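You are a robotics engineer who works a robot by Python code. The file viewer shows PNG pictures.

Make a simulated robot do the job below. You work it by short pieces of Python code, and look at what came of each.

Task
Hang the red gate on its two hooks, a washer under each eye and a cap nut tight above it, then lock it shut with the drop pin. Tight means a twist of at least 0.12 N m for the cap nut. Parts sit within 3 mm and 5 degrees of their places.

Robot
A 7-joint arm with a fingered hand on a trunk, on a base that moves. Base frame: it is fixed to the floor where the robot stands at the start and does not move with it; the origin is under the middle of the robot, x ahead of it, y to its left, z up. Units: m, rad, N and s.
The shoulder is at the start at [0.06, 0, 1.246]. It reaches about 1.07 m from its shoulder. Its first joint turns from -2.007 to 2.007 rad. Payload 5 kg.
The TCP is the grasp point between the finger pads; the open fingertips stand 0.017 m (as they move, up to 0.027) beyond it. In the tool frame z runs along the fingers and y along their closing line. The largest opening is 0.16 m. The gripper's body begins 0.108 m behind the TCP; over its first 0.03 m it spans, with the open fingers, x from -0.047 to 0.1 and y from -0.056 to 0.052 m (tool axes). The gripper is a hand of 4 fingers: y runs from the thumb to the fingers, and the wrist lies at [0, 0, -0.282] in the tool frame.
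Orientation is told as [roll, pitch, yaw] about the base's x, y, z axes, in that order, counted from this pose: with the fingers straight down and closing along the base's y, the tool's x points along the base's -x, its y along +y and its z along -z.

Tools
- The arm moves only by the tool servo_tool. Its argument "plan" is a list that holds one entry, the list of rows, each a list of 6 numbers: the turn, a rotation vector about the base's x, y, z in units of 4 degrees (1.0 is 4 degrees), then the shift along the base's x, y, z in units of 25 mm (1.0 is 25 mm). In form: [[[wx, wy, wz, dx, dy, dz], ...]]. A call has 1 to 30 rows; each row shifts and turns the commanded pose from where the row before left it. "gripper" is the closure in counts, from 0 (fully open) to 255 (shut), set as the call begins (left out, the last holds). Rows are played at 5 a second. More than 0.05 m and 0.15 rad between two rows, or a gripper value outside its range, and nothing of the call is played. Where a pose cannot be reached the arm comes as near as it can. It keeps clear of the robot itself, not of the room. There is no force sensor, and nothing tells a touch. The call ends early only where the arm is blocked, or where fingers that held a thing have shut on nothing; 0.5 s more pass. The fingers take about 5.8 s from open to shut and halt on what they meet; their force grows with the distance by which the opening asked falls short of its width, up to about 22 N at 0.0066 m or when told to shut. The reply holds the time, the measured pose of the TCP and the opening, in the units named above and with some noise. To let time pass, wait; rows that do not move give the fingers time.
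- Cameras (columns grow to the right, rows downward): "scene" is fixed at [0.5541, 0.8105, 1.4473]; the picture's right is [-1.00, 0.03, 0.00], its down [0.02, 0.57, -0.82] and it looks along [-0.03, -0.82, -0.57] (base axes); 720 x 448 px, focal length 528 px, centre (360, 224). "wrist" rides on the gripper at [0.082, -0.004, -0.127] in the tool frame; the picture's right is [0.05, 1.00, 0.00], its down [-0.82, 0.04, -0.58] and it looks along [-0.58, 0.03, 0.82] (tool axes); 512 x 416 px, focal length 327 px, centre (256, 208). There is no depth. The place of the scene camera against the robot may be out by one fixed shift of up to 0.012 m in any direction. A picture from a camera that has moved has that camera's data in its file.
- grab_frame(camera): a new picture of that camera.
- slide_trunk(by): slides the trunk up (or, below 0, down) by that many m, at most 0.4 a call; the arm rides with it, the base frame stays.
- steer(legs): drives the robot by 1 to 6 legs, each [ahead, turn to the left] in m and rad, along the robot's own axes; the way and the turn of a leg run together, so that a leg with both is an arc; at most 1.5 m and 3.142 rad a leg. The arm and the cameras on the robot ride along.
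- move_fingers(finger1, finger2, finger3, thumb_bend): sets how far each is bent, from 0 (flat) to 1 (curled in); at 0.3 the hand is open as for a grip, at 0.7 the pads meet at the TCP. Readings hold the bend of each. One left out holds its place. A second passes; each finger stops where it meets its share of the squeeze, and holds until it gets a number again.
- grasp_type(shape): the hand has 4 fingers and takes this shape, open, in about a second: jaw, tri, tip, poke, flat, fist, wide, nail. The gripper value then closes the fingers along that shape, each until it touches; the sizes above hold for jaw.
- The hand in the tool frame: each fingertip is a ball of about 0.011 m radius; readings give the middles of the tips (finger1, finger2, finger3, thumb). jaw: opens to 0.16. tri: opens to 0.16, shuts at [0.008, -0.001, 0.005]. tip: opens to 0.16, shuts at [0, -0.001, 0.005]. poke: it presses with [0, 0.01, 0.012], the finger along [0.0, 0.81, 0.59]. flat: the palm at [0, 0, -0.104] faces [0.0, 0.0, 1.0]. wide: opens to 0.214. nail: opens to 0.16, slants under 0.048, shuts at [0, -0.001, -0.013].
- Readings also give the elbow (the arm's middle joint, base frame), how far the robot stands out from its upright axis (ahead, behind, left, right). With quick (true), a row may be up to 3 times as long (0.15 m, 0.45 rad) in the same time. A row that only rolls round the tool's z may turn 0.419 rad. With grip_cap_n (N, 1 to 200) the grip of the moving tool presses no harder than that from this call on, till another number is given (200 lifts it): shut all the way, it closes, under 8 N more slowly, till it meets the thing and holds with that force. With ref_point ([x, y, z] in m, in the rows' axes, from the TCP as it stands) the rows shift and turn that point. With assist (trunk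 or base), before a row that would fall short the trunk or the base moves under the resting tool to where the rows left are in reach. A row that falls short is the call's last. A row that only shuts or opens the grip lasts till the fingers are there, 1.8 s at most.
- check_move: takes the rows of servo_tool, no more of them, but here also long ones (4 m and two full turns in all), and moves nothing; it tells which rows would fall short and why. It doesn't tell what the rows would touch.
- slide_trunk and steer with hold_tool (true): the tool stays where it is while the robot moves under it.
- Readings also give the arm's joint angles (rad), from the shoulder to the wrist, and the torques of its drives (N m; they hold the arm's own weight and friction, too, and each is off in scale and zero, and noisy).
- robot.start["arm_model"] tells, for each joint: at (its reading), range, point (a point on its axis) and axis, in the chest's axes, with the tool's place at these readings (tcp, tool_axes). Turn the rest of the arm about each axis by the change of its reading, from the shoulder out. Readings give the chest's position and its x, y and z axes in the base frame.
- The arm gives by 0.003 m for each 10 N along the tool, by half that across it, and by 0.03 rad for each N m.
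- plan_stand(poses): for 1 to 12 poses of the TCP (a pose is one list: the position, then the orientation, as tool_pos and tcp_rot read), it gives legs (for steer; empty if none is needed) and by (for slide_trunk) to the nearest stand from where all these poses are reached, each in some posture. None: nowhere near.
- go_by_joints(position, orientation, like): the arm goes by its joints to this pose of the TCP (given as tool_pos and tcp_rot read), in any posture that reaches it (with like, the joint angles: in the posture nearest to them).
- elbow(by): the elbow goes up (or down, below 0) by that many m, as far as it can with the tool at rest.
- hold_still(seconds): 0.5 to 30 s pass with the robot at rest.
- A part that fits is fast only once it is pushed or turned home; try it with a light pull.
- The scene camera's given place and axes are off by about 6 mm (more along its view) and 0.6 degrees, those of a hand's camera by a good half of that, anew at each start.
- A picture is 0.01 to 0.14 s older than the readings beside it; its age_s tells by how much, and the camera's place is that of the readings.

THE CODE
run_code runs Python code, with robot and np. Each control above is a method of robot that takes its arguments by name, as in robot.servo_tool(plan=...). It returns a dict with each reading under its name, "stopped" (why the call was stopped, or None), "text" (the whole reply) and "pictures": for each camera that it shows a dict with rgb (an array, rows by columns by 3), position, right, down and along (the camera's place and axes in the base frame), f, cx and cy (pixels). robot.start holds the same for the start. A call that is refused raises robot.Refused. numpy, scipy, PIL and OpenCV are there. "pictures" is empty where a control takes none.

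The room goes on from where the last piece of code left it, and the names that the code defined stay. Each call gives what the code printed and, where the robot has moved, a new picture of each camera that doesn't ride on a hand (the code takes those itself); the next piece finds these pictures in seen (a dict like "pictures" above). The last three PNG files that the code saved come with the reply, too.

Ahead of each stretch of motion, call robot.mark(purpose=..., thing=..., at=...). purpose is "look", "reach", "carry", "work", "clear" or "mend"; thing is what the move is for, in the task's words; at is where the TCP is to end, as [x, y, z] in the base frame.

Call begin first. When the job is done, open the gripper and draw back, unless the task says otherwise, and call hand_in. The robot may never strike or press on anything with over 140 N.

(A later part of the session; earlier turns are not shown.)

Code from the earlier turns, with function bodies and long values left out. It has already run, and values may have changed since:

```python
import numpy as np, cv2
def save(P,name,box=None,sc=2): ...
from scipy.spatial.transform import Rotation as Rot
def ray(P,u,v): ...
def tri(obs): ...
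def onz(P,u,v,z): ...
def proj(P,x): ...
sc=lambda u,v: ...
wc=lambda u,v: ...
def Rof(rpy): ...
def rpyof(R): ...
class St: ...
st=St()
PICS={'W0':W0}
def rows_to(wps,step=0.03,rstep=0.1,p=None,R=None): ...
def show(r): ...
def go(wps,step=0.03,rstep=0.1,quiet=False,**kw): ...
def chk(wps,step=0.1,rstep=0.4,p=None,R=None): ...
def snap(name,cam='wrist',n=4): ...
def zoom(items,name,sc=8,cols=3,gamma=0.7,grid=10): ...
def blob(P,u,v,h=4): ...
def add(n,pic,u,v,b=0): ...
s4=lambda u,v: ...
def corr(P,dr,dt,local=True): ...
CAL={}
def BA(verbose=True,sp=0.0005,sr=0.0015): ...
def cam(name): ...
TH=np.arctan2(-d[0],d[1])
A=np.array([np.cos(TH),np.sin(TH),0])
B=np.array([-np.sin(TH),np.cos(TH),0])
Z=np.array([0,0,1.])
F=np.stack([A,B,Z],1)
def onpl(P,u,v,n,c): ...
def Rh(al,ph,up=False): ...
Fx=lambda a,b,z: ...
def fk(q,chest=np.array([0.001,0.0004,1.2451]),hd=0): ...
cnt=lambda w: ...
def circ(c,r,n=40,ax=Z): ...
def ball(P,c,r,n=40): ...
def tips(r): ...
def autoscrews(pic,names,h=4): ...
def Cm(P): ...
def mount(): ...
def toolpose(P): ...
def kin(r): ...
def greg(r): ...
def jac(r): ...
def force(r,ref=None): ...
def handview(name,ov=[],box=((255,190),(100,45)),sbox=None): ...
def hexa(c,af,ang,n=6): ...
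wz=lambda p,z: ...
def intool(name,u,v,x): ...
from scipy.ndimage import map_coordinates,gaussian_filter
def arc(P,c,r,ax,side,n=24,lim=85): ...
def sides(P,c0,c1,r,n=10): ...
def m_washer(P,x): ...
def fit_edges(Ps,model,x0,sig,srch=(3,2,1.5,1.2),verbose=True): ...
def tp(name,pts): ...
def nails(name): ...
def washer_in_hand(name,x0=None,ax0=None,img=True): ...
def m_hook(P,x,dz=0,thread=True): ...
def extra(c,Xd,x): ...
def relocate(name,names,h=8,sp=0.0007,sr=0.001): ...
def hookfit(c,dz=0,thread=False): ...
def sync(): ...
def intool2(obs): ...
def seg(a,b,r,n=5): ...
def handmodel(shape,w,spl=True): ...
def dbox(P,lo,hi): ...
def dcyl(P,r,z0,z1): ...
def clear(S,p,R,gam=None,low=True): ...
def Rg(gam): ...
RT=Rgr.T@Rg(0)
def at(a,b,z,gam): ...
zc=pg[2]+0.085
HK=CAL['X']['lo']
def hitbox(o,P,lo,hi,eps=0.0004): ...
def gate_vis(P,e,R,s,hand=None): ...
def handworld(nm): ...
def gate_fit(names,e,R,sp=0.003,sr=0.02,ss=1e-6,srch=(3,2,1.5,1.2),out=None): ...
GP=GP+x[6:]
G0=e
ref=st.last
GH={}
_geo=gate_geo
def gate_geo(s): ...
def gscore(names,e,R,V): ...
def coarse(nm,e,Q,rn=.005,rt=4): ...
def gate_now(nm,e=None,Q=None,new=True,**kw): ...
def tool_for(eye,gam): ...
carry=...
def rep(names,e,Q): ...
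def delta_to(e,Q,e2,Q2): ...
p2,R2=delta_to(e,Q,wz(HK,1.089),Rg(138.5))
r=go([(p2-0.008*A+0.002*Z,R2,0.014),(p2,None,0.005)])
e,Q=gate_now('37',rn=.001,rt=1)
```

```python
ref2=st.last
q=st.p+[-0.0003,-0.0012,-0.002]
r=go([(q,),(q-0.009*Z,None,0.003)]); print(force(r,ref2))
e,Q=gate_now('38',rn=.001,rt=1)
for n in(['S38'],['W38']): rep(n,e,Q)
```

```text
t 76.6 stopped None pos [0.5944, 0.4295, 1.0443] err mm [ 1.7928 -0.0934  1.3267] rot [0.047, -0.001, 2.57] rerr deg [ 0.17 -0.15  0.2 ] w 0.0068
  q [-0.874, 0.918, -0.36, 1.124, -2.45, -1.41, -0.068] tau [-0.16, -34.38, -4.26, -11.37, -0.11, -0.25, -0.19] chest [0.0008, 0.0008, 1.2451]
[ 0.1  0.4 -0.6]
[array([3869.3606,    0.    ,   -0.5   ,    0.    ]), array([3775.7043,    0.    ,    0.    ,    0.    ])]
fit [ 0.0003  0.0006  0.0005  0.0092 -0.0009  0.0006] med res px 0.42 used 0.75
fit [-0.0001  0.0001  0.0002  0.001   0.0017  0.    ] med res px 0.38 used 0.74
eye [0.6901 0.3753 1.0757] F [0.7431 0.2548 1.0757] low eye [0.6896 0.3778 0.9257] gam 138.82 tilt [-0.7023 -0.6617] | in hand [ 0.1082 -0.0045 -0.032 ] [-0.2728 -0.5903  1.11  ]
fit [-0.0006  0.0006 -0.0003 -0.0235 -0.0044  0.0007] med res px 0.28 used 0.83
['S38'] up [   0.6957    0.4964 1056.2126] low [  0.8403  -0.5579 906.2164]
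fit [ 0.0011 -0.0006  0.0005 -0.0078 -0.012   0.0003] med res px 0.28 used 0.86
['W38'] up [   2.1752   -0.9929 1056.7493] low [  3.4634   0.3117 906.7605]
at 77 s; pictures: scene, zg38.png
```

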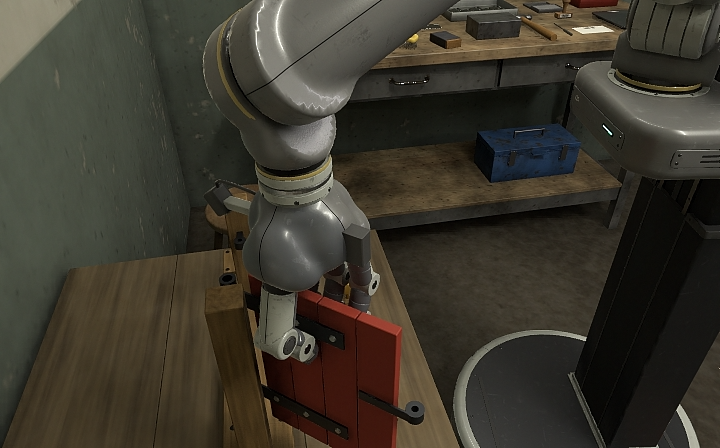

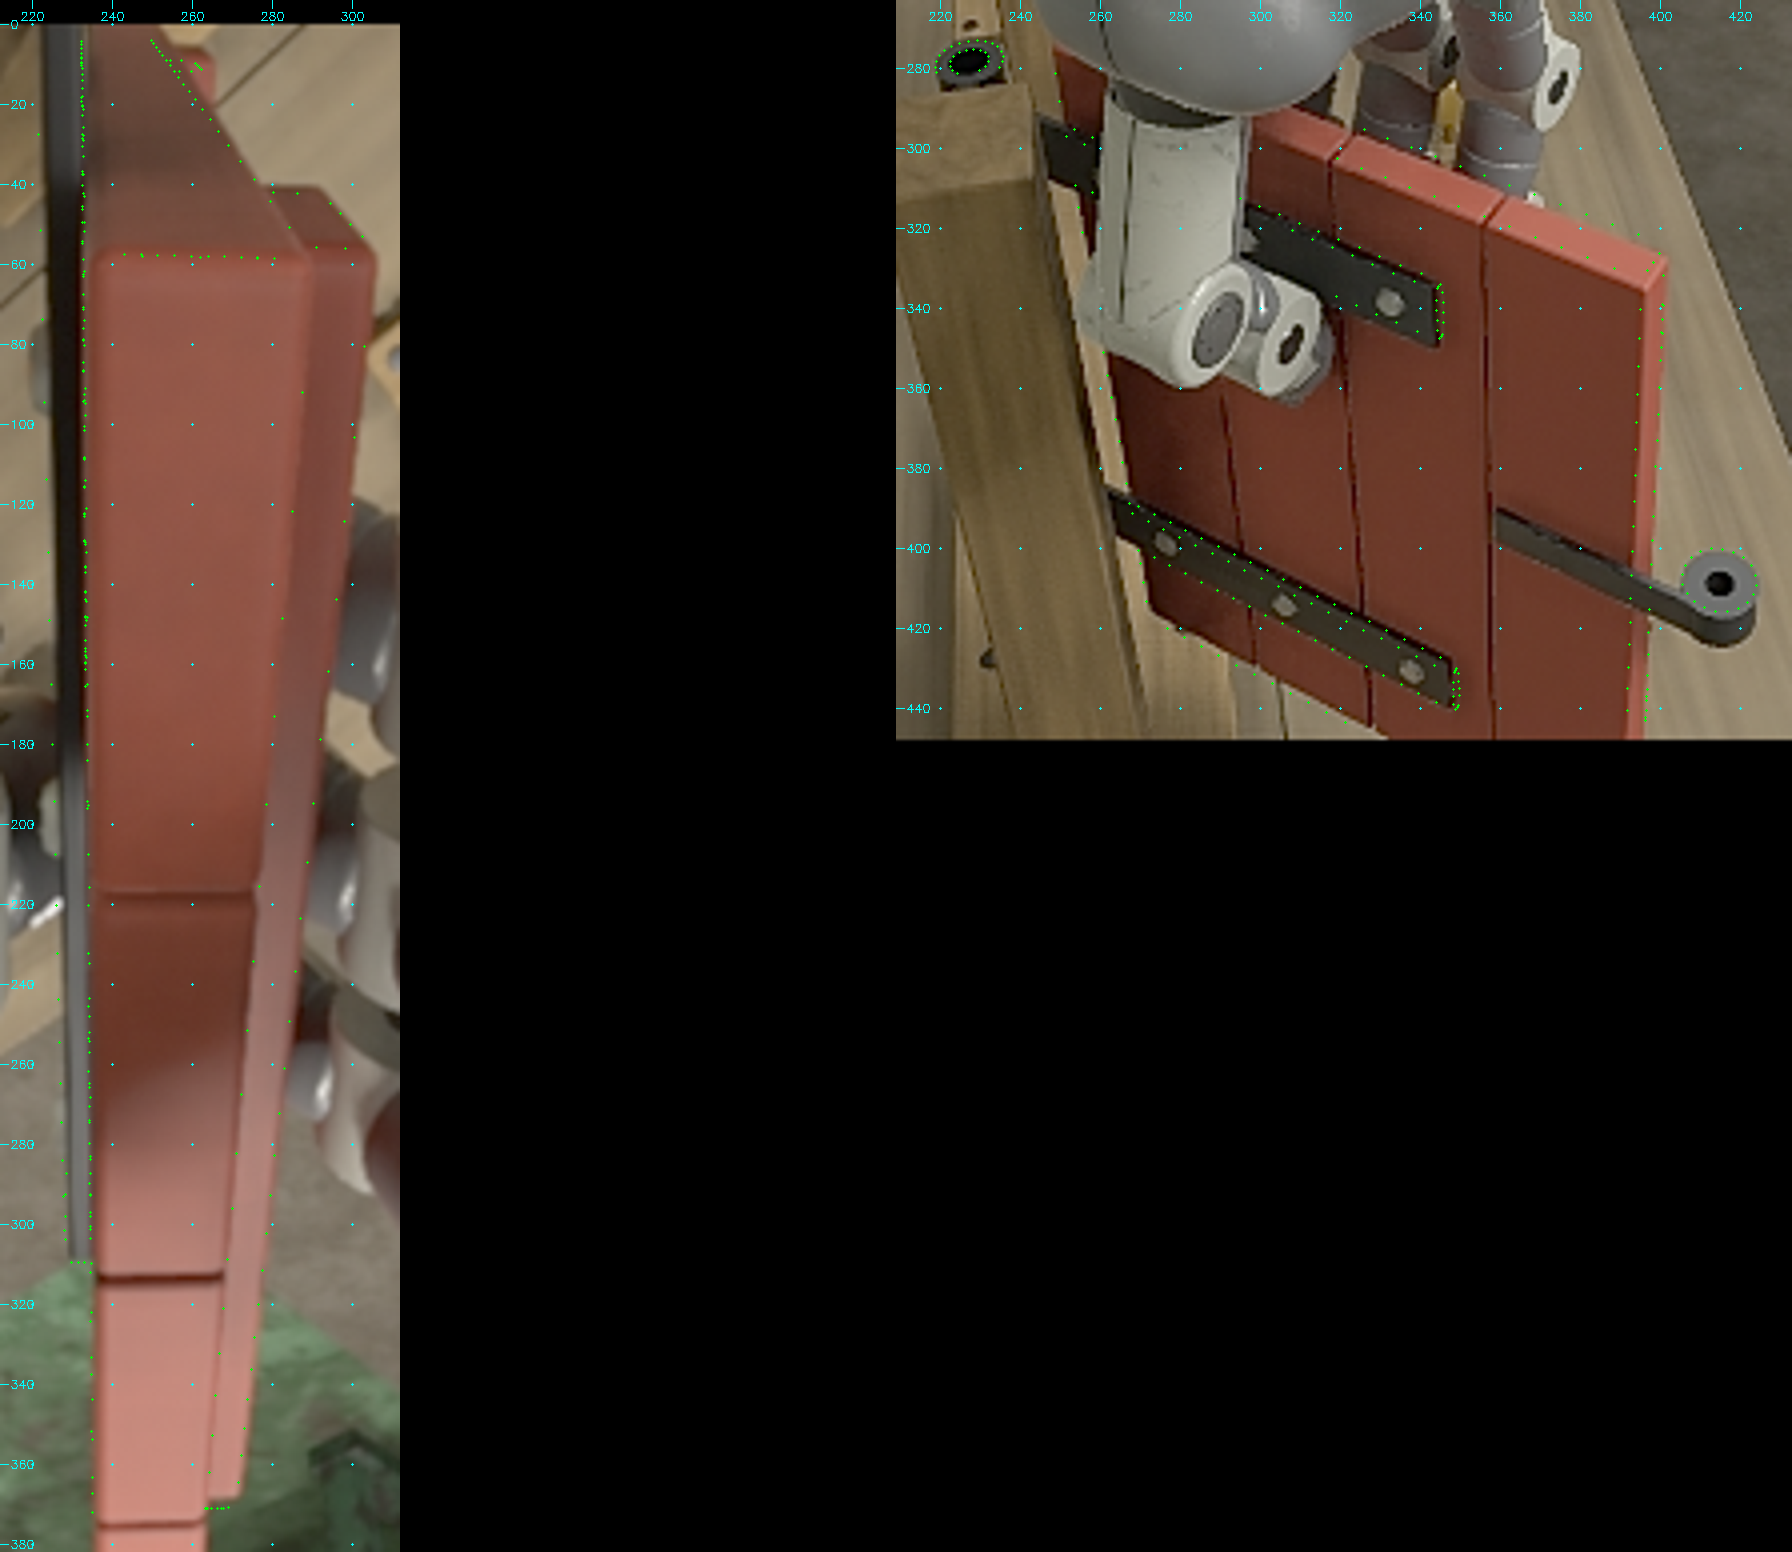

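```python
q=st.p+[-0.0007,0,-0.002]
r=go([(q,),(q-0.008*Z,None,0.003)]); f=force(r,ref2); print(f)
if f[2]<3:
    r=go([(st.p-0.0125*Z,None,0.0045),(st.p-0.0165*Z,None,0.002)]); print(force(r,ref2))
e,Q=gate_now('39',rn=.001,rt=1)
for n in(['S39'],['W39']): rep(n,e,Q)
```

```text
t 77.7 stopped None pos [0.5934, 0.4299, 1.0342] err mm [1.4928 0.3066 1.2267] rot [0.047, -0.001, 2.57] rerr deg [ 0.17 -0.15  0.2 ] w 0.0067
  q [-0.876, 0.929, -0.361, 1.131, -2.45, -1.391, -0.079] tau [-0.31, -34.24, -4.01, -11.27, -0.24, -0.17, -0.17] chest [0.0008, 0.0009, 1.2451]
[-0.2  0.3 -0.2]
t 79.2 stopped None pos [0.5923, 0.4314, 1.0182] err mm [0.3928 1.8066 1.7267] rot [0.045, 0.001, 2.57] rerr deg [ 0.21 -0.3   0.2 ] w 0.0067
  q [-0.881, 0.946, -0.363, 1.143, -2.454, -1.354, -0.096] tau [-0.04, -32.88, -3.45, -11.56, -0.2, -0.27, -0.09] chest [0.0007, 0.0008, 1.2451]
[-0.1  0.3  1.3]
[array([3757.5869,    0.    ,    1.    ,    0.    ]), array([3643.9979,    0.    ,    0.    ,    0.    ])]
fit [-0.0002 -0.0003 -0.0012 -0.0041 -0.0065  0.0064] med res px 0.45 used 0.84
fit [ 0.     -0.      0.     -0.0001 -0.0003  0.0001] med res px 0.48 used 0.85
eye [0.6889 0.3767 1.0498] F [0.7421 0.2564 1.0498] low eye [0.6883 0.3761 0.8998] gam 139.14 tilt [ 0.3003 -0.0705] | in hand [ 0.1078 -0.0049 -0.0318] [ 0.7279 -0.1232  1.4832]
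fit [-0.0005  0.0003  0.0005 -0.0073 -0.0077 -0.0004] med res px 0.3 used 0.84
['S39'] up [  -0.5729    0.7733 1030.4096] low [  0.0233  -0.9024 880.4202]
fit [ 0.001   0.      0.0011  0.0046 -0.0119 -0.0007] med res px 0.29 used 0.85
['W39'] up [   0.8178    0.2626 1030.7156] low [  2.0379   0.3716 880.7206]
at 79 s; pictures: scene, zg39.png
```

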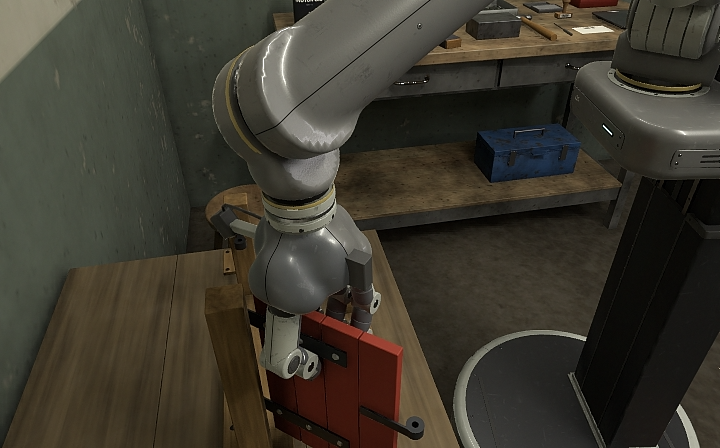

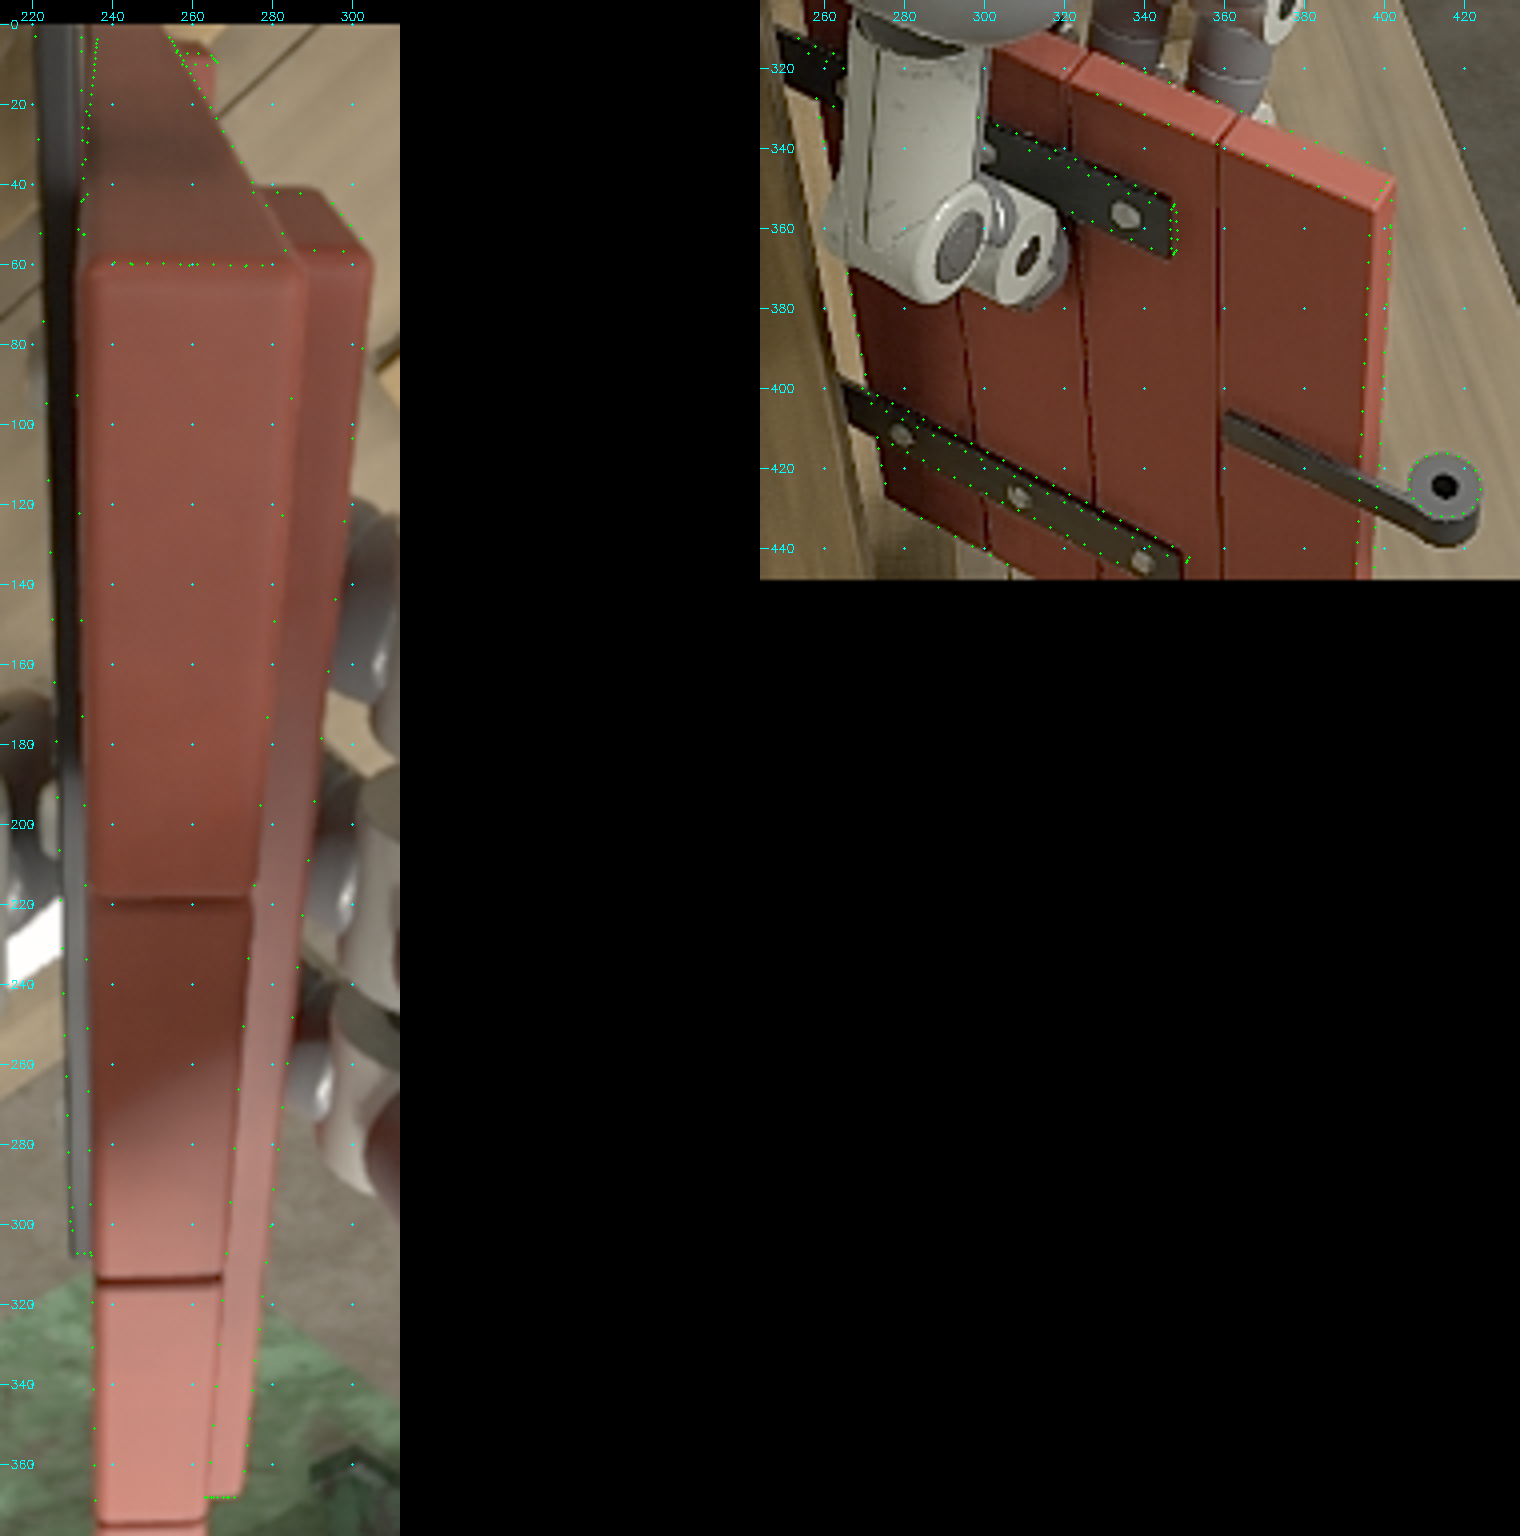

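```python
r=go([(st.p-0.0018*Z,)]); print(force(r,ref2))
robot.mark(purpose='clear',thing='red gate',at=list(st.p+0.10*Z))
r=go([(st.p,),(st.p+0.003*Q[:,1]+0.008*Z,),(st.p+0.003*Q[:,1]+0.10*Z,None,0.022)],gripper=cnt(0.048)); print(force(r))
snap('W40');snap('S40','scene')
e,Q,_=gate_fit(['S40'],e,Q,srch=(8,6,4,3,2,1.5),out='zg.png'); print(e,np.degrees(np.arctan2(Q[1,0],Q[0,0])-TH),Q[:,2]); save(PICS['W40'],'w.png',None,2)
```

```text
t 79.4 stopped None pos [0.5924, 0.4314, 1.018] err mm [0.4928 1.8066 3.3267] rot [0.045, 0.001, 2.57] rerr deg [ 0.21 -0.3   0.2 ] w 0.0067
  q [-0.881, 0.948, -0.363, 1.143, -2.454, -1.353, -0.096] tau [0.51, -31.73, -4.37, -9.4, -0.4, -0.15, -0.17] chest [0.0005, 0.0007, 1.2452]
[-0.8  1.   3.8]
t 82.5 stopped None pos [0.5896, 0.4272, 1.1155] err mm [-0.7512  0.1714  0.8109] rot [0.045, -0.001, 2.57] rerr deg [ 0.27 -0.21  0.2 ] w 0.0468
  q [-0.878, 0.84, -0.375, 1.077, -2.41, -1.566, 0.002] tau [0.05, -30.39, -3.06, -10.95, -0.12, -0.25, -0.16] chest [0.0006, 0.0008, 1.2451]
[0.1 0.4 0.3]
fit [-0.0008  0.0006  0.0015 -0.0068 -0.0094  0.0012] med res px 0.39 used 0.87
[0.6878 0.3777 1.0526] 139.2102173923249 [-0.0057  0.0106  0.9999]
at 82 s; pictures: scene, zg.png, w.png
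```

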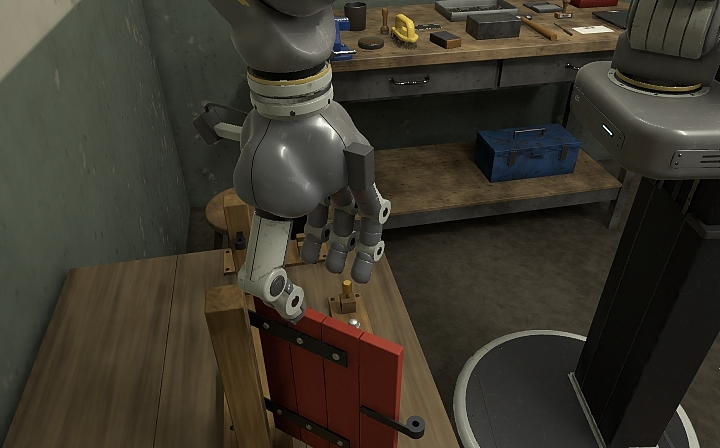

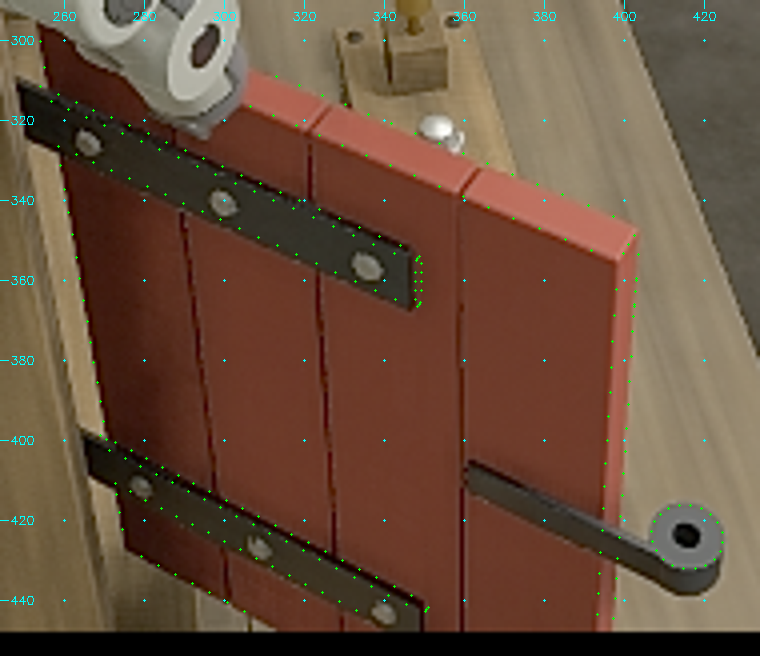

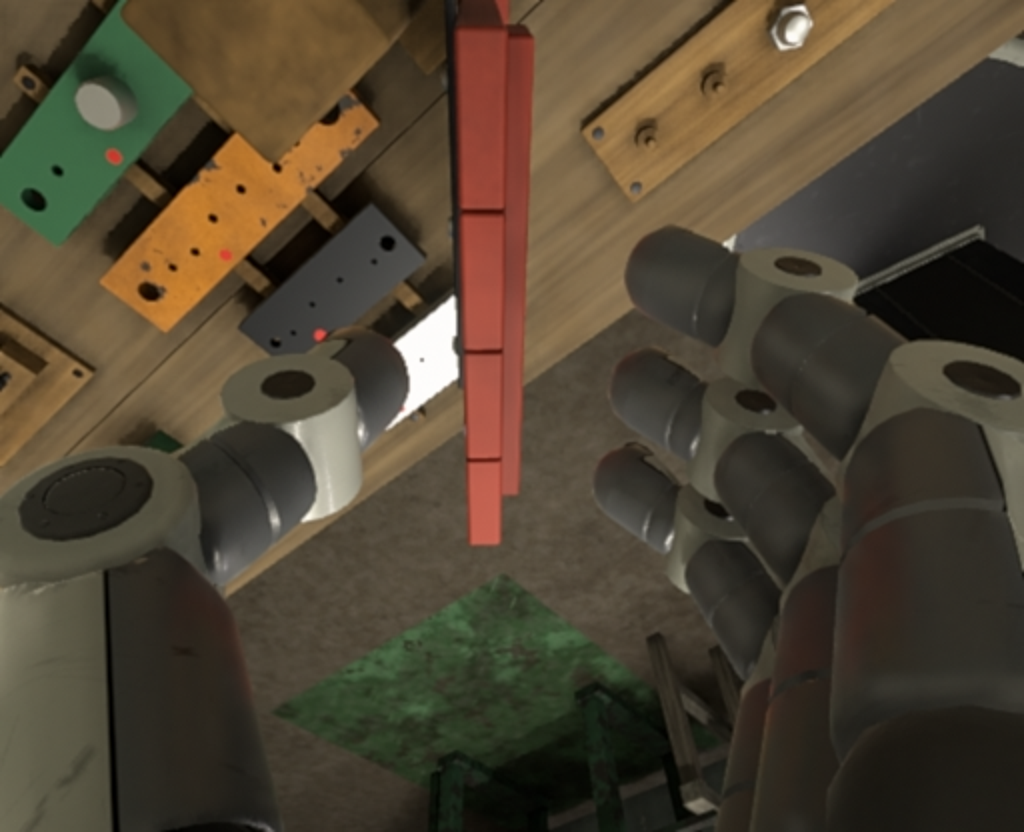

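```python
PN=np.array([0,-0.0012,-0.0131])
n1,n2,dp=CAL['X']['n1'],CAL['X']['n2'],CAL['X']['pin']
Rp=Rh(245,37); tgt=wz(n1,0.8214)-Rp@PN
S=handmodel('nail',.032,False);Pw=tgt+S[:,:3]@Rp.T
print('pin',(dcyl(Pw-wz(dp,0),.008,.8,.868)-S[:,3]).min(),'block',(dcyl(Pw-wz(dp,0),.018,.8,.833)-S[:,3]).min(),'n2',(dcyl(Pw-wz(n2,0),.011,.8,.828)-S[:,3]).min())
poses=[list(tgt)+list(rpyof(Rp))]+[list(wz(HK,.91)-Rh(al,37)@PN)+list(rpyof(Rh(al,37))) for al in(258,315)]
print(robot.plan_stand(poses=[[float(v) for v in p_] for p_ in poses])['text'])
robot.mark(purpose='reach',thing='cap nut',at=list(tgt))
r=robot.steer(legs=[[0.10,0.0]],hold_tool=True); st.last=r; show(r); print(r['text'])
snap('W41');save(PICS['W41'],'w.png',None,2)
for nm in('W40','W41'):
    for n in('pC','pD'):
        uv=proj(cam(nm),CAL['X'][n]);print(nm,n,np.array(blob(PICS[nm],*uv,5))-uv)
```

```text
pin 0.004511511280132621 block 0.03827899043236786 n2 0.020556300364364784
legs: [[0.0, 0.785], [0.2121, 0.0], [0.0, -0.785]]
by: 0.0
t 84.9 stopped None pos [0.5921, 0.4271, 1.1159] err mm [1.7488 0.0714 1.2109] rot [0.045, -0.001, 2.57] rerr deg [ 0.27 -0.21  0.2 ] w 0.0468
  q [-1.045, 0.632, -0.386, 1.447, -2.522, -1.363, 0.01] tau [-0.56, -26.53, -2.35, -10.76, -0.07, -0.24, -0.13] chest [0.1013, -0.0005, 1.2467]
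t: 84.9
tool_pos: [0.5921, 0.4271, 1.1159]
tcp_rot: [0.045, -0.001, 2.57]
grip_width: 0.0468
shape: jaw
bend: [0.58, 0.58, 0.58, 0.58]
fingertips: [[0.0297, 0.0334, 0.0063], [-0.0005, 0.0353, 0.0069], [-0.0296, 0.0352, 0.0068], [0.0006, -0.036, 0.0047]]
joint angles: [-1.045, 0.632, -0.386, 1.447, -2.522, -1.363, 0.01]
joint torques: [-0.56, -26.53, -2.35, -10.76, -0.07, -0.24, -0.13]
elbow: [0.3008, 0.2183, 1.5387]
trunk travel left (down, up): [-0.856, 0.134]
robot x, y, heading: [0.1004, 0.0015, 0.001]
stands out: [0.593, 0.302, 0.51, 0.345]
chest position: [0.1013, -0.0005, 1.2467]
chest axes: [[1.0, 0.0, -0.0008], [0.0, 1.0, -0.0002], [0.0008, 0.0002, 1.0]]
W40 pC [-0.2306 -0.9124]
W40 pD [-0.9309 -1.4897]
W41 pC [-0.4555 -1.0521]
W41 pD [-0.745 -1.17 ]
at 85 s; pictures: scene, w.png
```

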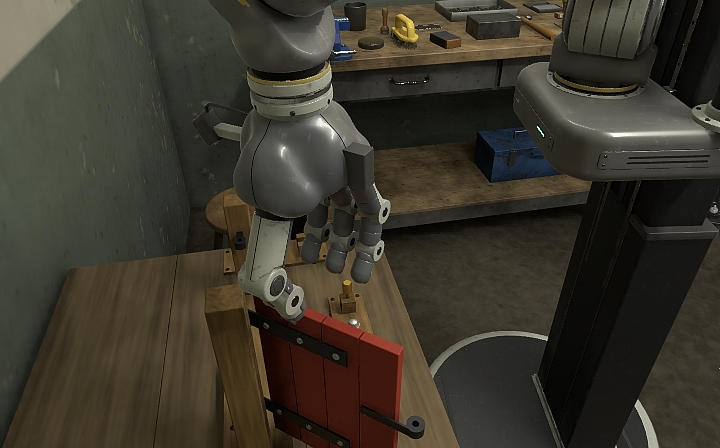

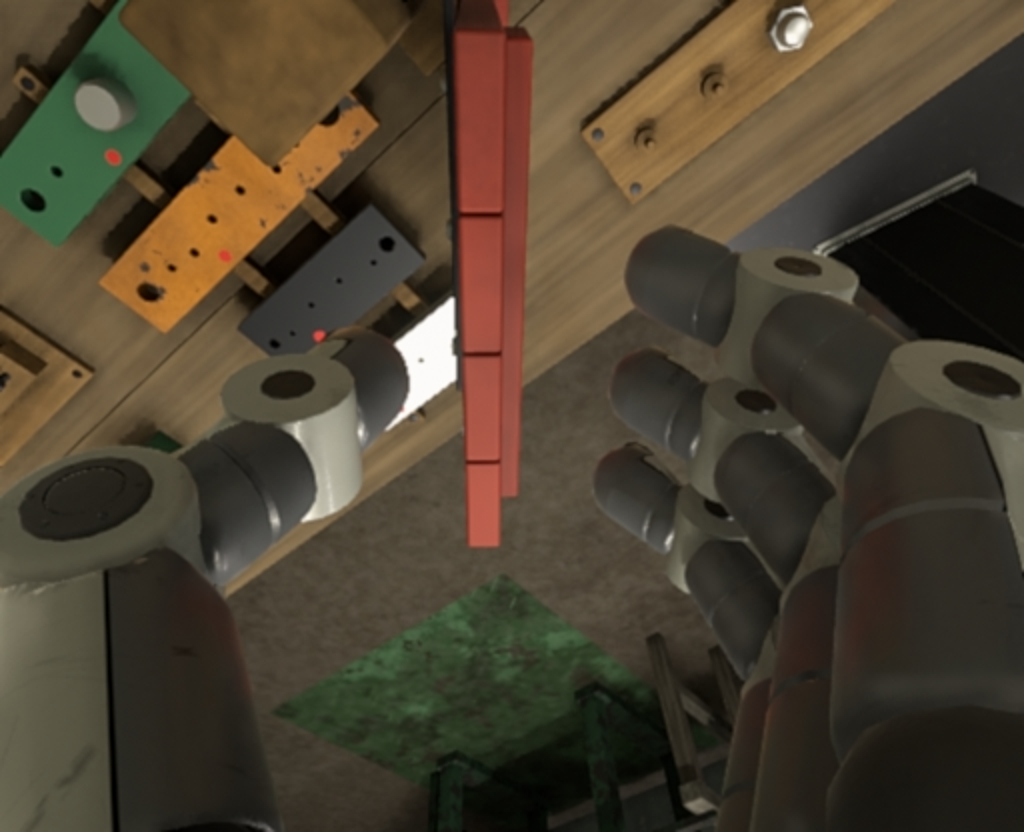

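```python
def pose(pt,al,ph,P=None):
    R=Rh(al,ph); return np.asarray(pt)-R@(PN if P is None else P),R
w=[pose(wz(n2,1.0),255,0),pose(wz(n2,.82),240,0),pose(wz(n2,1.0),255,0),pose(wz(HK,1.08),315,0),pose(wz(HK,1.06),260,0)];chk(w)
w+=[pose(wz(n1,.95),245,25),pose(wz(n1,.8214),241,37),pose(wz(n1,.93),250,37),pose(wz(HK,.93)-.03*B,285,37),pose(wz(HK,.92),312,37),pose(wz(HK,.91),285,37),pose(wz(HK,.91),258,37),pose(wz(HK,.91),285,37),pose(wz(HK,.91),316,37)];chk(w,step=.3,rstep=.7)
S=handmodel('nail',.028)
for ph in(0,15,25,37):
    for al in(245,250,255,260,265,305,310,315,320,325,330):
        print(ph,al,{k:v for k,v in clear(S,*pose(wz(HK,1.060),al,ph),139,False).items() if k in('post','gate')},end='; ')
    print()
for al in(252,255,258,262,305,310,315,320): print(al,clear(S,*pose(wz(HK,.910),al,37),139))
for al in (238,241,245):
    p_,R_=pose(wz(n1,.8214),al,37);S=handmodel('nail',.032,False);Pw=p_+S[:,:3]@R_.T;d=dcyl(Pw-wz(dp,0),.007,.8,.867)-S[:,3];print(al,d.min(),S[d.argmin()])
```

```text
every row is in reach
fingertips at the last pose, as now bent (base frame): [[0.654, 0.347, 1.041], [0.653, 0.377, 1.04], [0.653, 0.407, 1.041], [0.724, 0.377, 1.043]]
every row is in reach
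fingertips at the last pose, as now bent (base frame): [[0.68, 0.341, 0.877], [0.659, 0.354, 0.894], [0.64, 0.367, 0.913], [0.701, 0.411, 0.897]]
0 245 {'post': 19, 'gate': -17}; 0 250 {'post': 22, 'gate': -15}; 0 255 {'post': 25, 'gate': -6}; 0 260 {'post': 27, 'gate': 2}; 0 265 {'post': 29, 'gate': 8}; 0 305 {'post': 7, 'gate': 12}; 0 310 {'post': 4, 'gate': 11}; 0 315 {'post': 0, 'gate': 11}; 0 320 {'post': -4, 'gate': 10}; 0 325 {'post': -8, 'gate': 10}; 0 330 {'post': -11, 'gate': 9}; 
15 245 {'post': 19, 'gate': -13}; 15 250 {'post': 22, 'gate': -10}; 15 255 {'post': 24, 'gate': -6}; 15 260 {'post': 26, 'gate': 3}; 15 265 {'post': 29, 'gate': 9}; 15 305 {'post': 10, 'gate': 12}; 15 310 {'post': 6, 'gate': 11}; 15 315 {'post': 2, 'gate': 11}; 15 320 {'post': -2, 'gate': 10}; 15 325 {'post': -6, 'gate': 10}; 15 330 {'post': -9, 'gate': 9}; 
25 245 {'post': 20, 'gate': -14}; 25 250 {'post': 22, 'gate': -10}; 25 255 {'post': 24, 'gate': -3}; 25 260 {'post': 26, 'gate': 4}; 25 265 {'post': 29, 'gate': 9}; 25 305 {'post': 11, 'gate': 12}; 25 310 {'post': 7, 'gate': 11}; 25 315 {'post': 3, 'gate': 11}; 25 320 {'post': -1, 'gate': 10}; 25 325 {'post': -4, 'gate': 10}; 25 330 {'post': -8, 'gate': 9}; 
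37 245 {'post': 19, 'gate': -14}; 37 250 {'post': 22, 'gate': -9}; 37 255 {'post': 24, 'gate': 0}; 37 260 {'post': 26, 'gate': 6}; 37 265 {'post': 28, 'gate': 9}; 37 305 {'post': 12, 'gate': 12}; 37 310 {'post': 9, 'gate': 11}; 37 315 {'post': 5, 'gate': 11}; 37 320 {'post': 1, 'gate': 10}; 37 325 {'post': -3, 'gate': 10}; 37 330 {'post': -7, 'gate': 9}; 
252 {'post': 23, 'lpost': 85, 'sill': 67, 'uphook': 0, 'gate': -5}
255 {'post': 24, 'lpost': 81, 'sill': 68, 'uphook': 0, 'gate': 0}
258 {'post': 25, 'lpost': 78, 'sill': 68, 'uphook': 0, 'gate': 5}
262 {'post': 27, 'lpost': 76, 'sill': 68, 'uphook': 0, 'gate': 7}
305 {'post': 12, 'lpost': 113, 'sill': 51, 'uphook': 0, 'gate': 12}
310 {'post': 9, 'lpost': 123, 'sill': 49, 'uphook': 0, 'gate': 11}
315 {'post': 5, 'lpost': 129, 'sill': 46, 'uphook': 0, 'gate': 11}
320 {'post': 1, 'lpost': 128, 'sill': 45, 'uphook': 0, 'gate': 10}
238 0.007169517585148177 [ 0.033 -0.04  -0.122  0.016]
241 0.00578607283444962 [ 0.033 -0.04  -0.122  0.016]
245 0.005511511280132622 [ 0.033 -0.04  -0.122  0.016]
at 85 s; pictures: scene
```

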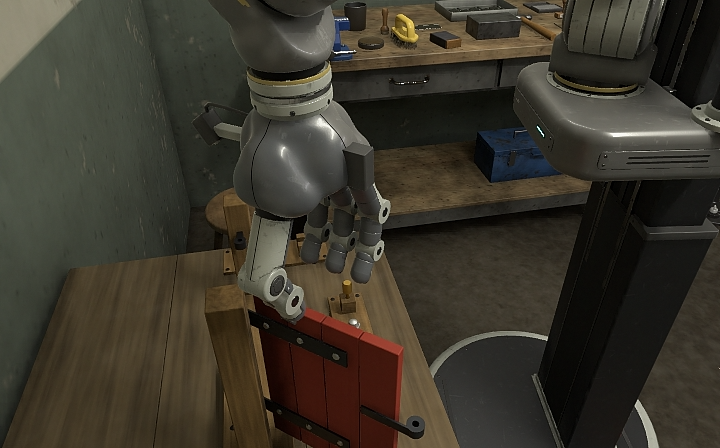

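```python
tgt,Rp=pose(wz(n2,0.8202),240,0)
robot.mark(purpose='reach',thing='cap nut',at=list(tgt))
r=robot.grasp_type(shape='nail')
r=go([(np.array([0.57,0.32,1.11]),Rh(295,0)),(np.array([0.56,0.24,1.03]),Rh(265,0)),(tgt+0.09*Z,Rp),(tgt+0.03*Z,None,0.02)],step=0.025,gripper=cnt(0.032)); print(force(r),r['fingertips'])
def m_nut(P,x,top=True):
    c=x[:3];Q=Rot.from_rotvec([x[3],x[4],0]).as_matrix()@Rot.from_euler('z',TH+x[5]).as_matrix();ax=Q[:,2]
    L=[arc(P,c,.0063,ax,'near',12),arc(P,c,.0063,ax,'far',12)];t=np.arange(7)*np.pi/3;V=np.c_[np.cos(t),np.sin(t),0*t]@Q.T*.019/np.sqrt(3);d=P['position']-c
    vis=[(V[i]+V[i+1])@(d-(V[i]+V[i+1])/2)>0 for i in range(6)]
    for i in range(6):
        if vis[i]:
            for h in(.008,.020): L.append(np.linspace(c+V[i]-h*ax,c+V[i+1]-h*ax,9)[1:-1])
        if vis[i] or vis[i-1]: L.append(np.linspace(c+V[i]-.008*ax,c+V[i]-.02*ax,9)[1:-1])
    return L
def nut_model(c,x0):
    def geo(x):
        Q=Rot.from_rotvec([x[3],x[4],0]).as_matrix()@Rot.from_euler('z',TH+x[5]).as_matrix();return Q
    Q0=geo(x0);loc=[(l-x0[:3])@Q0 for l in m_nut(c,np.array(x0))]
    return lambda P,x:[x[:3]+l@geo(x).T for l in loc]
def nut_fit(c,x0,sig,srch=(5,3,2,1.5,1.2)):
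    x=fit_edges(c,nut_model(c,np.array(x0)),x0,sig,srch=srch,verbose=False); mm=nut_model(c,x); x=fit_edges(c,mm,x,sig,srch=(2,1.5,1.2)); return x,mm(c,x)
snap('W42');c=cam('W42');p,R=toolpose(PICS['W42'])
x,ov=nut_fit(c,np.r_[n2,0,0,0],[.002,.002,.0005,.001,.001,.1]); print(n2,'nut-pinch',x[:3]-p-R@PN,np.degrees(x[5]))
zoom([(c,(255,190),(90,55),ov)],'z.png',7,1,0.7)
```

```text
t 90.8 stopped None pos [0.5538, 0.2037, 0.8378] err mm [-0.3792  0.0058  0.7   ] rot [-0.005, 0.002, 1.22] rerr deg [-0.21 -0.23  0.29] w 0.0315
  q [-0.81, 0.836, -0.367, 2.087, -2.204, -0.417, 0.22] tau [-0.02, -22.36, -3.15, -3.79, -0.05, -0.07, -0.15] chest [0.0984, 0.0009, 1.2456]
[-0.   0.1  1.9] [[0.0296, 0.1251, -0.015], [0.0007, 0.0263, -0.011], [-0.0297, 0.1216, -0.0131], [-0.0007, -0.03, -0.0138]]
fit [ 0.5554  0.2034  0.8287 -0.     -0.     -0.0042] med res px 0.39 used 0.95
[0.5553 0.2033 0.8279] nut-pinch [ 0.0008  0.0002 -0.0229] -0.2381356618028597
at 91 s; pictures: scene, z.png
```

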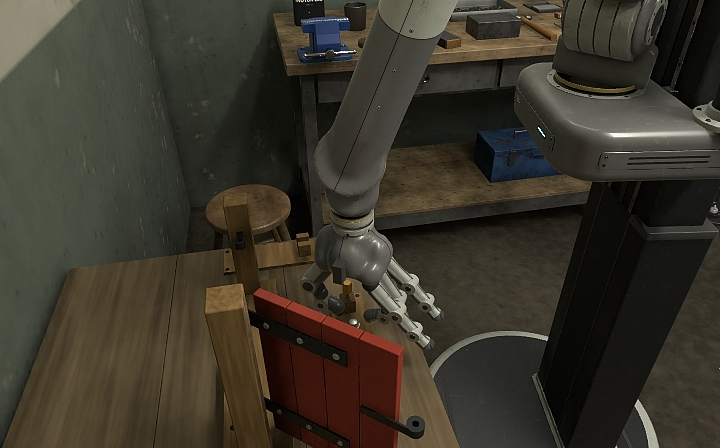

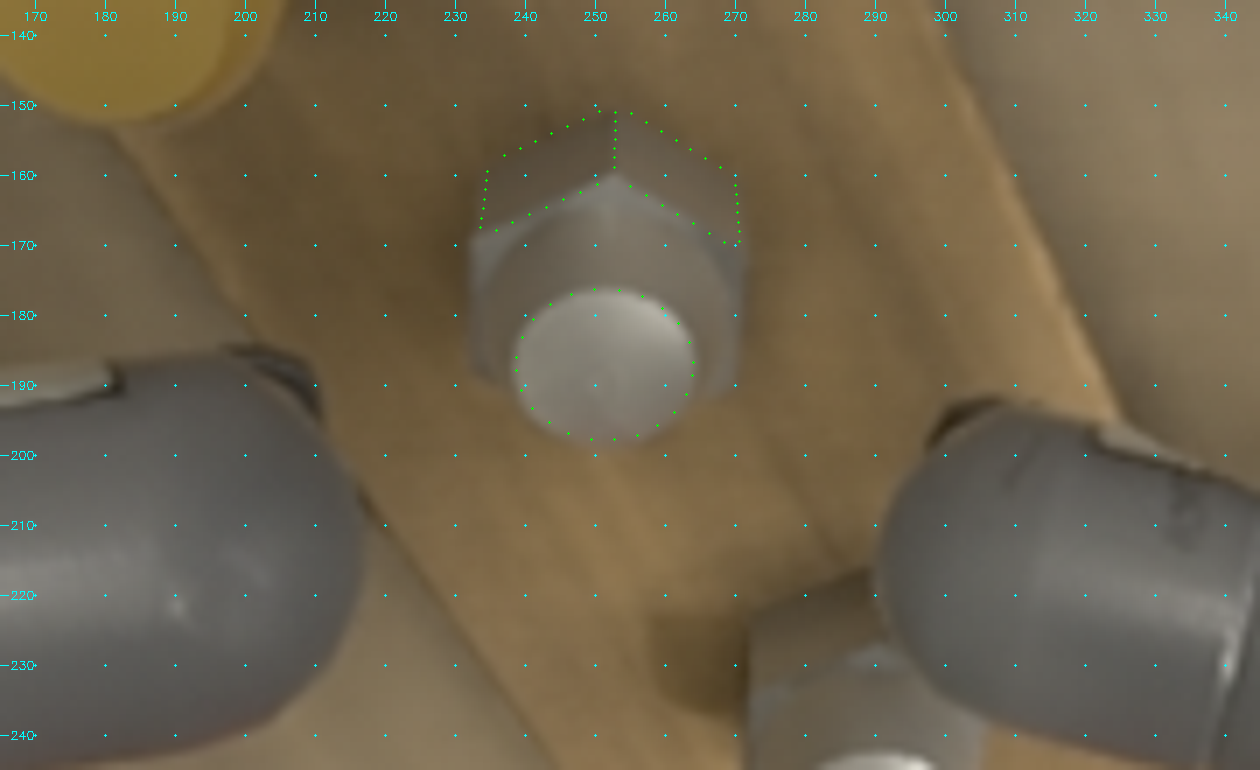

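```python
ref=st.last
q=st.p+[0.0006,0.0002,-0.031]
r=go([(q+0.006*Z,None,0.0125),(q,None,0.003)]); f=force(r,ref); print(f)
snap('W43');c=cam('W43');p,R=toolpose(PICS['W43'])
x,ov=nut_fit(c,x,[.002,.002,.0005,.001,.001,.1]); print('nut-pinch',x[:3]-p-R@PN,np.degrees(x[5]))
q=st.p+max(0,f[2]-0.7)*0.0005*Z
r=go([(q,)]*6,gripper=cnt(0.0125),grip_cap_n=5); print(force(r,ref),r['fingertips'])
snap('W44');c2=cam('W44');p,R=toolpose(PICS['W44'])
x,ov2=nut_fit(c2,x,[.002,.002,.0005,.05,.05,.1]); print('nut in tool',R.T@(x[:3]-p),np.degrees(x[3:]))
zoom([(c,(255,210),(60,50),ov),(c2,(255,210),(60,50),ov2)],'z.png',6,2,0.7)
```

```text
t 92.1 stopped None pos [0.5556, 0.2045, 0.8067] err mm [0.8208 0.6058 0.6   ] rot [-0.005, 0.002, 1.22] rerr deg [-0.21 -0.23  0.29] w 0.0316
  q [-0.766, 0.908, -0.312, 2.054, -2.173, -0.361, 0.161] tau [-0.53, -23.65, -3.0, -3.12, -0.12, -0.02, -0.15] chest [0.0985, 0.0009, 1.2456]
[ 0.1 -0.  -1.1]
fit [ 0.5552  0.2023  0.8301 -0.     -0.0001  0.0046] med res px 0.3 used 0.89
nut-pinch [-0.0006 -0.002   0.0098] 0.263869258244182
t 94.6 stopped None pos [0.5553, 0.205, 0.8077] err mm [0.5208 1.1058 1.6   ] rot [0.002, 0.001, 1.217] rerr deg [-0.01  0.13  0.12] w 0.0154
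  q [-0.761, 0.906, -0.311, 2.053, -2.173, -0.37, 0.161] tau [0.19, -23.79, -3.77, -4.02, -0.08, 0.46, -0.16] chest [0.0982, 0.0009, 1.2456]
[-2.   0.4 -0.2] [[0.0299, 0.102, -0.0003], [-0.0008, 0.0165, -0.0125], [-0.03, 0.106, -0.002], [-0.0002, -0.0218, -0.0134]]
fit [ 0.5568  0.2021  0.8316  0.0336  0.0002 -0.0092] med res px 0.37 used 0.96
nut in tool [ 0.002  -0.002  -0.0229] [ 1.9247  0.0096 -0.5289]
at 95 s; pictures: scene, z.png
```

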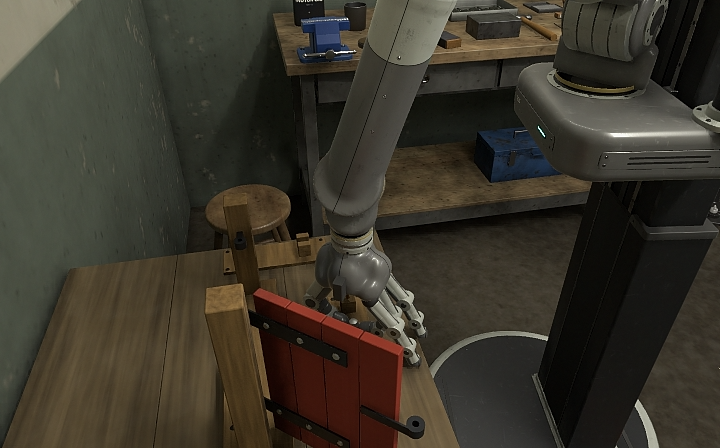

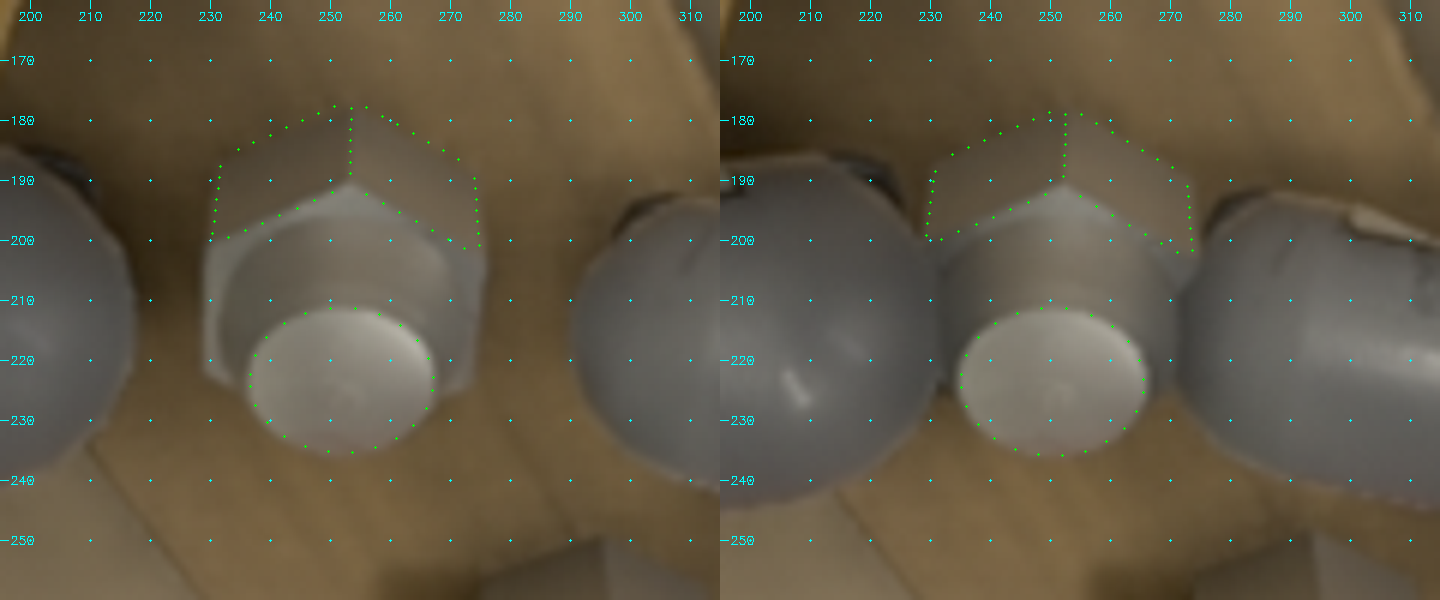

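```python
NS=np.array([.0066,.020,.008,.020])
def nut_lines(P,x,s,vis=None):
    c=x[:3];Q=Rot.from_rotvec([x[3],x[4],0]).as_matrix()@Rot.from_euler('z',TH+x[5]).as_matrix();ax=Q[:,2]
    L=[arc(P,c,s[0],ax,'near',12),arc(P,c,s[0],ax,'far',12)];t=np.arange(7)*np.pi/3;V=np.c_[np.cos(t),np.sin(t),0*t]@Q.T*s[1]/np.sqrt(3);d=P['position']-c
    if vis is None: return [(V[i]+V[i+1])@(d-(V[i]+V[i+1])/2)>0 for i in range(6)]
    for i in range(6):
        if vis[i]:
            for h in s[2:]: L.append(np.linspace(c+V[i]-h*ax,c+V[i+1]-h*ax,9)[1:-1])
        elif (vis[i-1] or vis[(i+1)%6]) and d[2]/np.linalg.norm(d)>.7: L.append(np.linspace(c+V[i]-s[2]*ax,c+V[i+1]-s[2]*ax,7)[1:-1])
        if vis[i] or vis[i-1]: L.append(np.linspace(c+V[i]-s[2]*ax,c+V[i]-s[3]*ax,9)[1:-1])
    return L
def nut_model(c,x0):
    vis=nut_lines(c,x0,NS); return lambda P,x:nut_lines(P,x,NS,vis)
Ps=[cam('W42'),cam('W43')];x0=np.r_[n2,0,0,0];VS={id(P):nut_lines(P,x0,NS) for P in Ps}
for P in Ps: xx=fit_edges([P],lambda P,x:nut_lines(P,x[:6],x[6:],VS[id(P)]),np.r_[x0+[0,0,.0004,0,0,0],NS],[.001,.001,.0001,.0001,.0001,.1]+[.001]*4,srch=(4,3,2,1.5,1.2))
NS=xx[6:]
robot.mark(purpose='carry',thing='cap nut',at=list(pose(wz(HK,1.072),306,0)[0]))
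r=go([(st.p+0.003*Z,),(st.p+0.019*Z,None,0.008)]); print(force(r,ref),r['fingertips'])
NH={'x':np.array([0.0005,-0.002,-0.021]),'R':toolpose(PICS['W44'])[1].T@Rg(0)}
def nut_now(nm,sig=[.001,.001,.001,.05,.05,.1],x0=None,out='z.png',box=((255,210),(60,50)),ex=[]):
    snap('W'+nm);c=cam('W'+nm);p,R=toolpose(PICS['W'+nm])
    if x0 is None:
        Q=R@NH['R'];x0=np.r_[p+R@NH['x'],-Q[1,2],Q[0,2],np.arctan2(Q[1,0],Q[0,0])-TH]
    x,ov=nut_fit(c,x0,sig); NH['x']=R.T@(x[:3]-p);NH['R']=R.T@Rot.from_rotvec([x[3],x[4],0]).as_matrix()@Rg(np.degrees(x[5]))
    print('nut top',x[:3],'in tool',NH['x'],'tilt/yaw',np.degrees(x[3:]))
    if out: zoom([(c,*box,ov+ex),(c,*box)],out,6,2,0.6)
    return c,x
c,x=nut_now('45')
```

```text
fit [ 0.5556  0.204   0.8283  0.     -0.      0.0003  0.0065  0.02    0.008   0.0192] med res px 0.1 used 0.99
fit [ 0.5557  0.2038  0.8283  0.     -0.      0.0017  0.0065  0.0201  0.0079  0.0192] med res px 0.12 used 0.98
t 95.7 stopped None pos [0.5547, 0.2052, 0.8249] err mm [-0.0792  1.3058 -0.2   ] rot [-0.006, 0.003, 1.218] rerr deg [-0.28 -0.26  0.17] w 0.0154
  q [-0.796, 0.866, -0.347, 2.073, -2.183, -0.398, 0.192] tau [-0.99, -23.63, -4.06, -3.58, -0.12, -0.2, -0.13] chest [0.0986, 0.001, 1.2455]
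[ 0.6  0.1 -3. ] [[0.0294, 0.1004, 0.0009], [-0.0008, 0.0165, -0.0125], [-0.0306, 0.1005, 0.0021], [-0.0002, -0.0218, -0.0134]]
fit [0.5574 0.204  0.8477 0.0137 0.0072 0.0017] med res px 0.1 used 0.94
nut top [0.5574 0.204  0.8477] in tool [ 0.0005 -0.0019 -0.0211] tilt/yaw [0.7874 0.4135 0.0952]
at 96 s; pictures: scene, z.png
```

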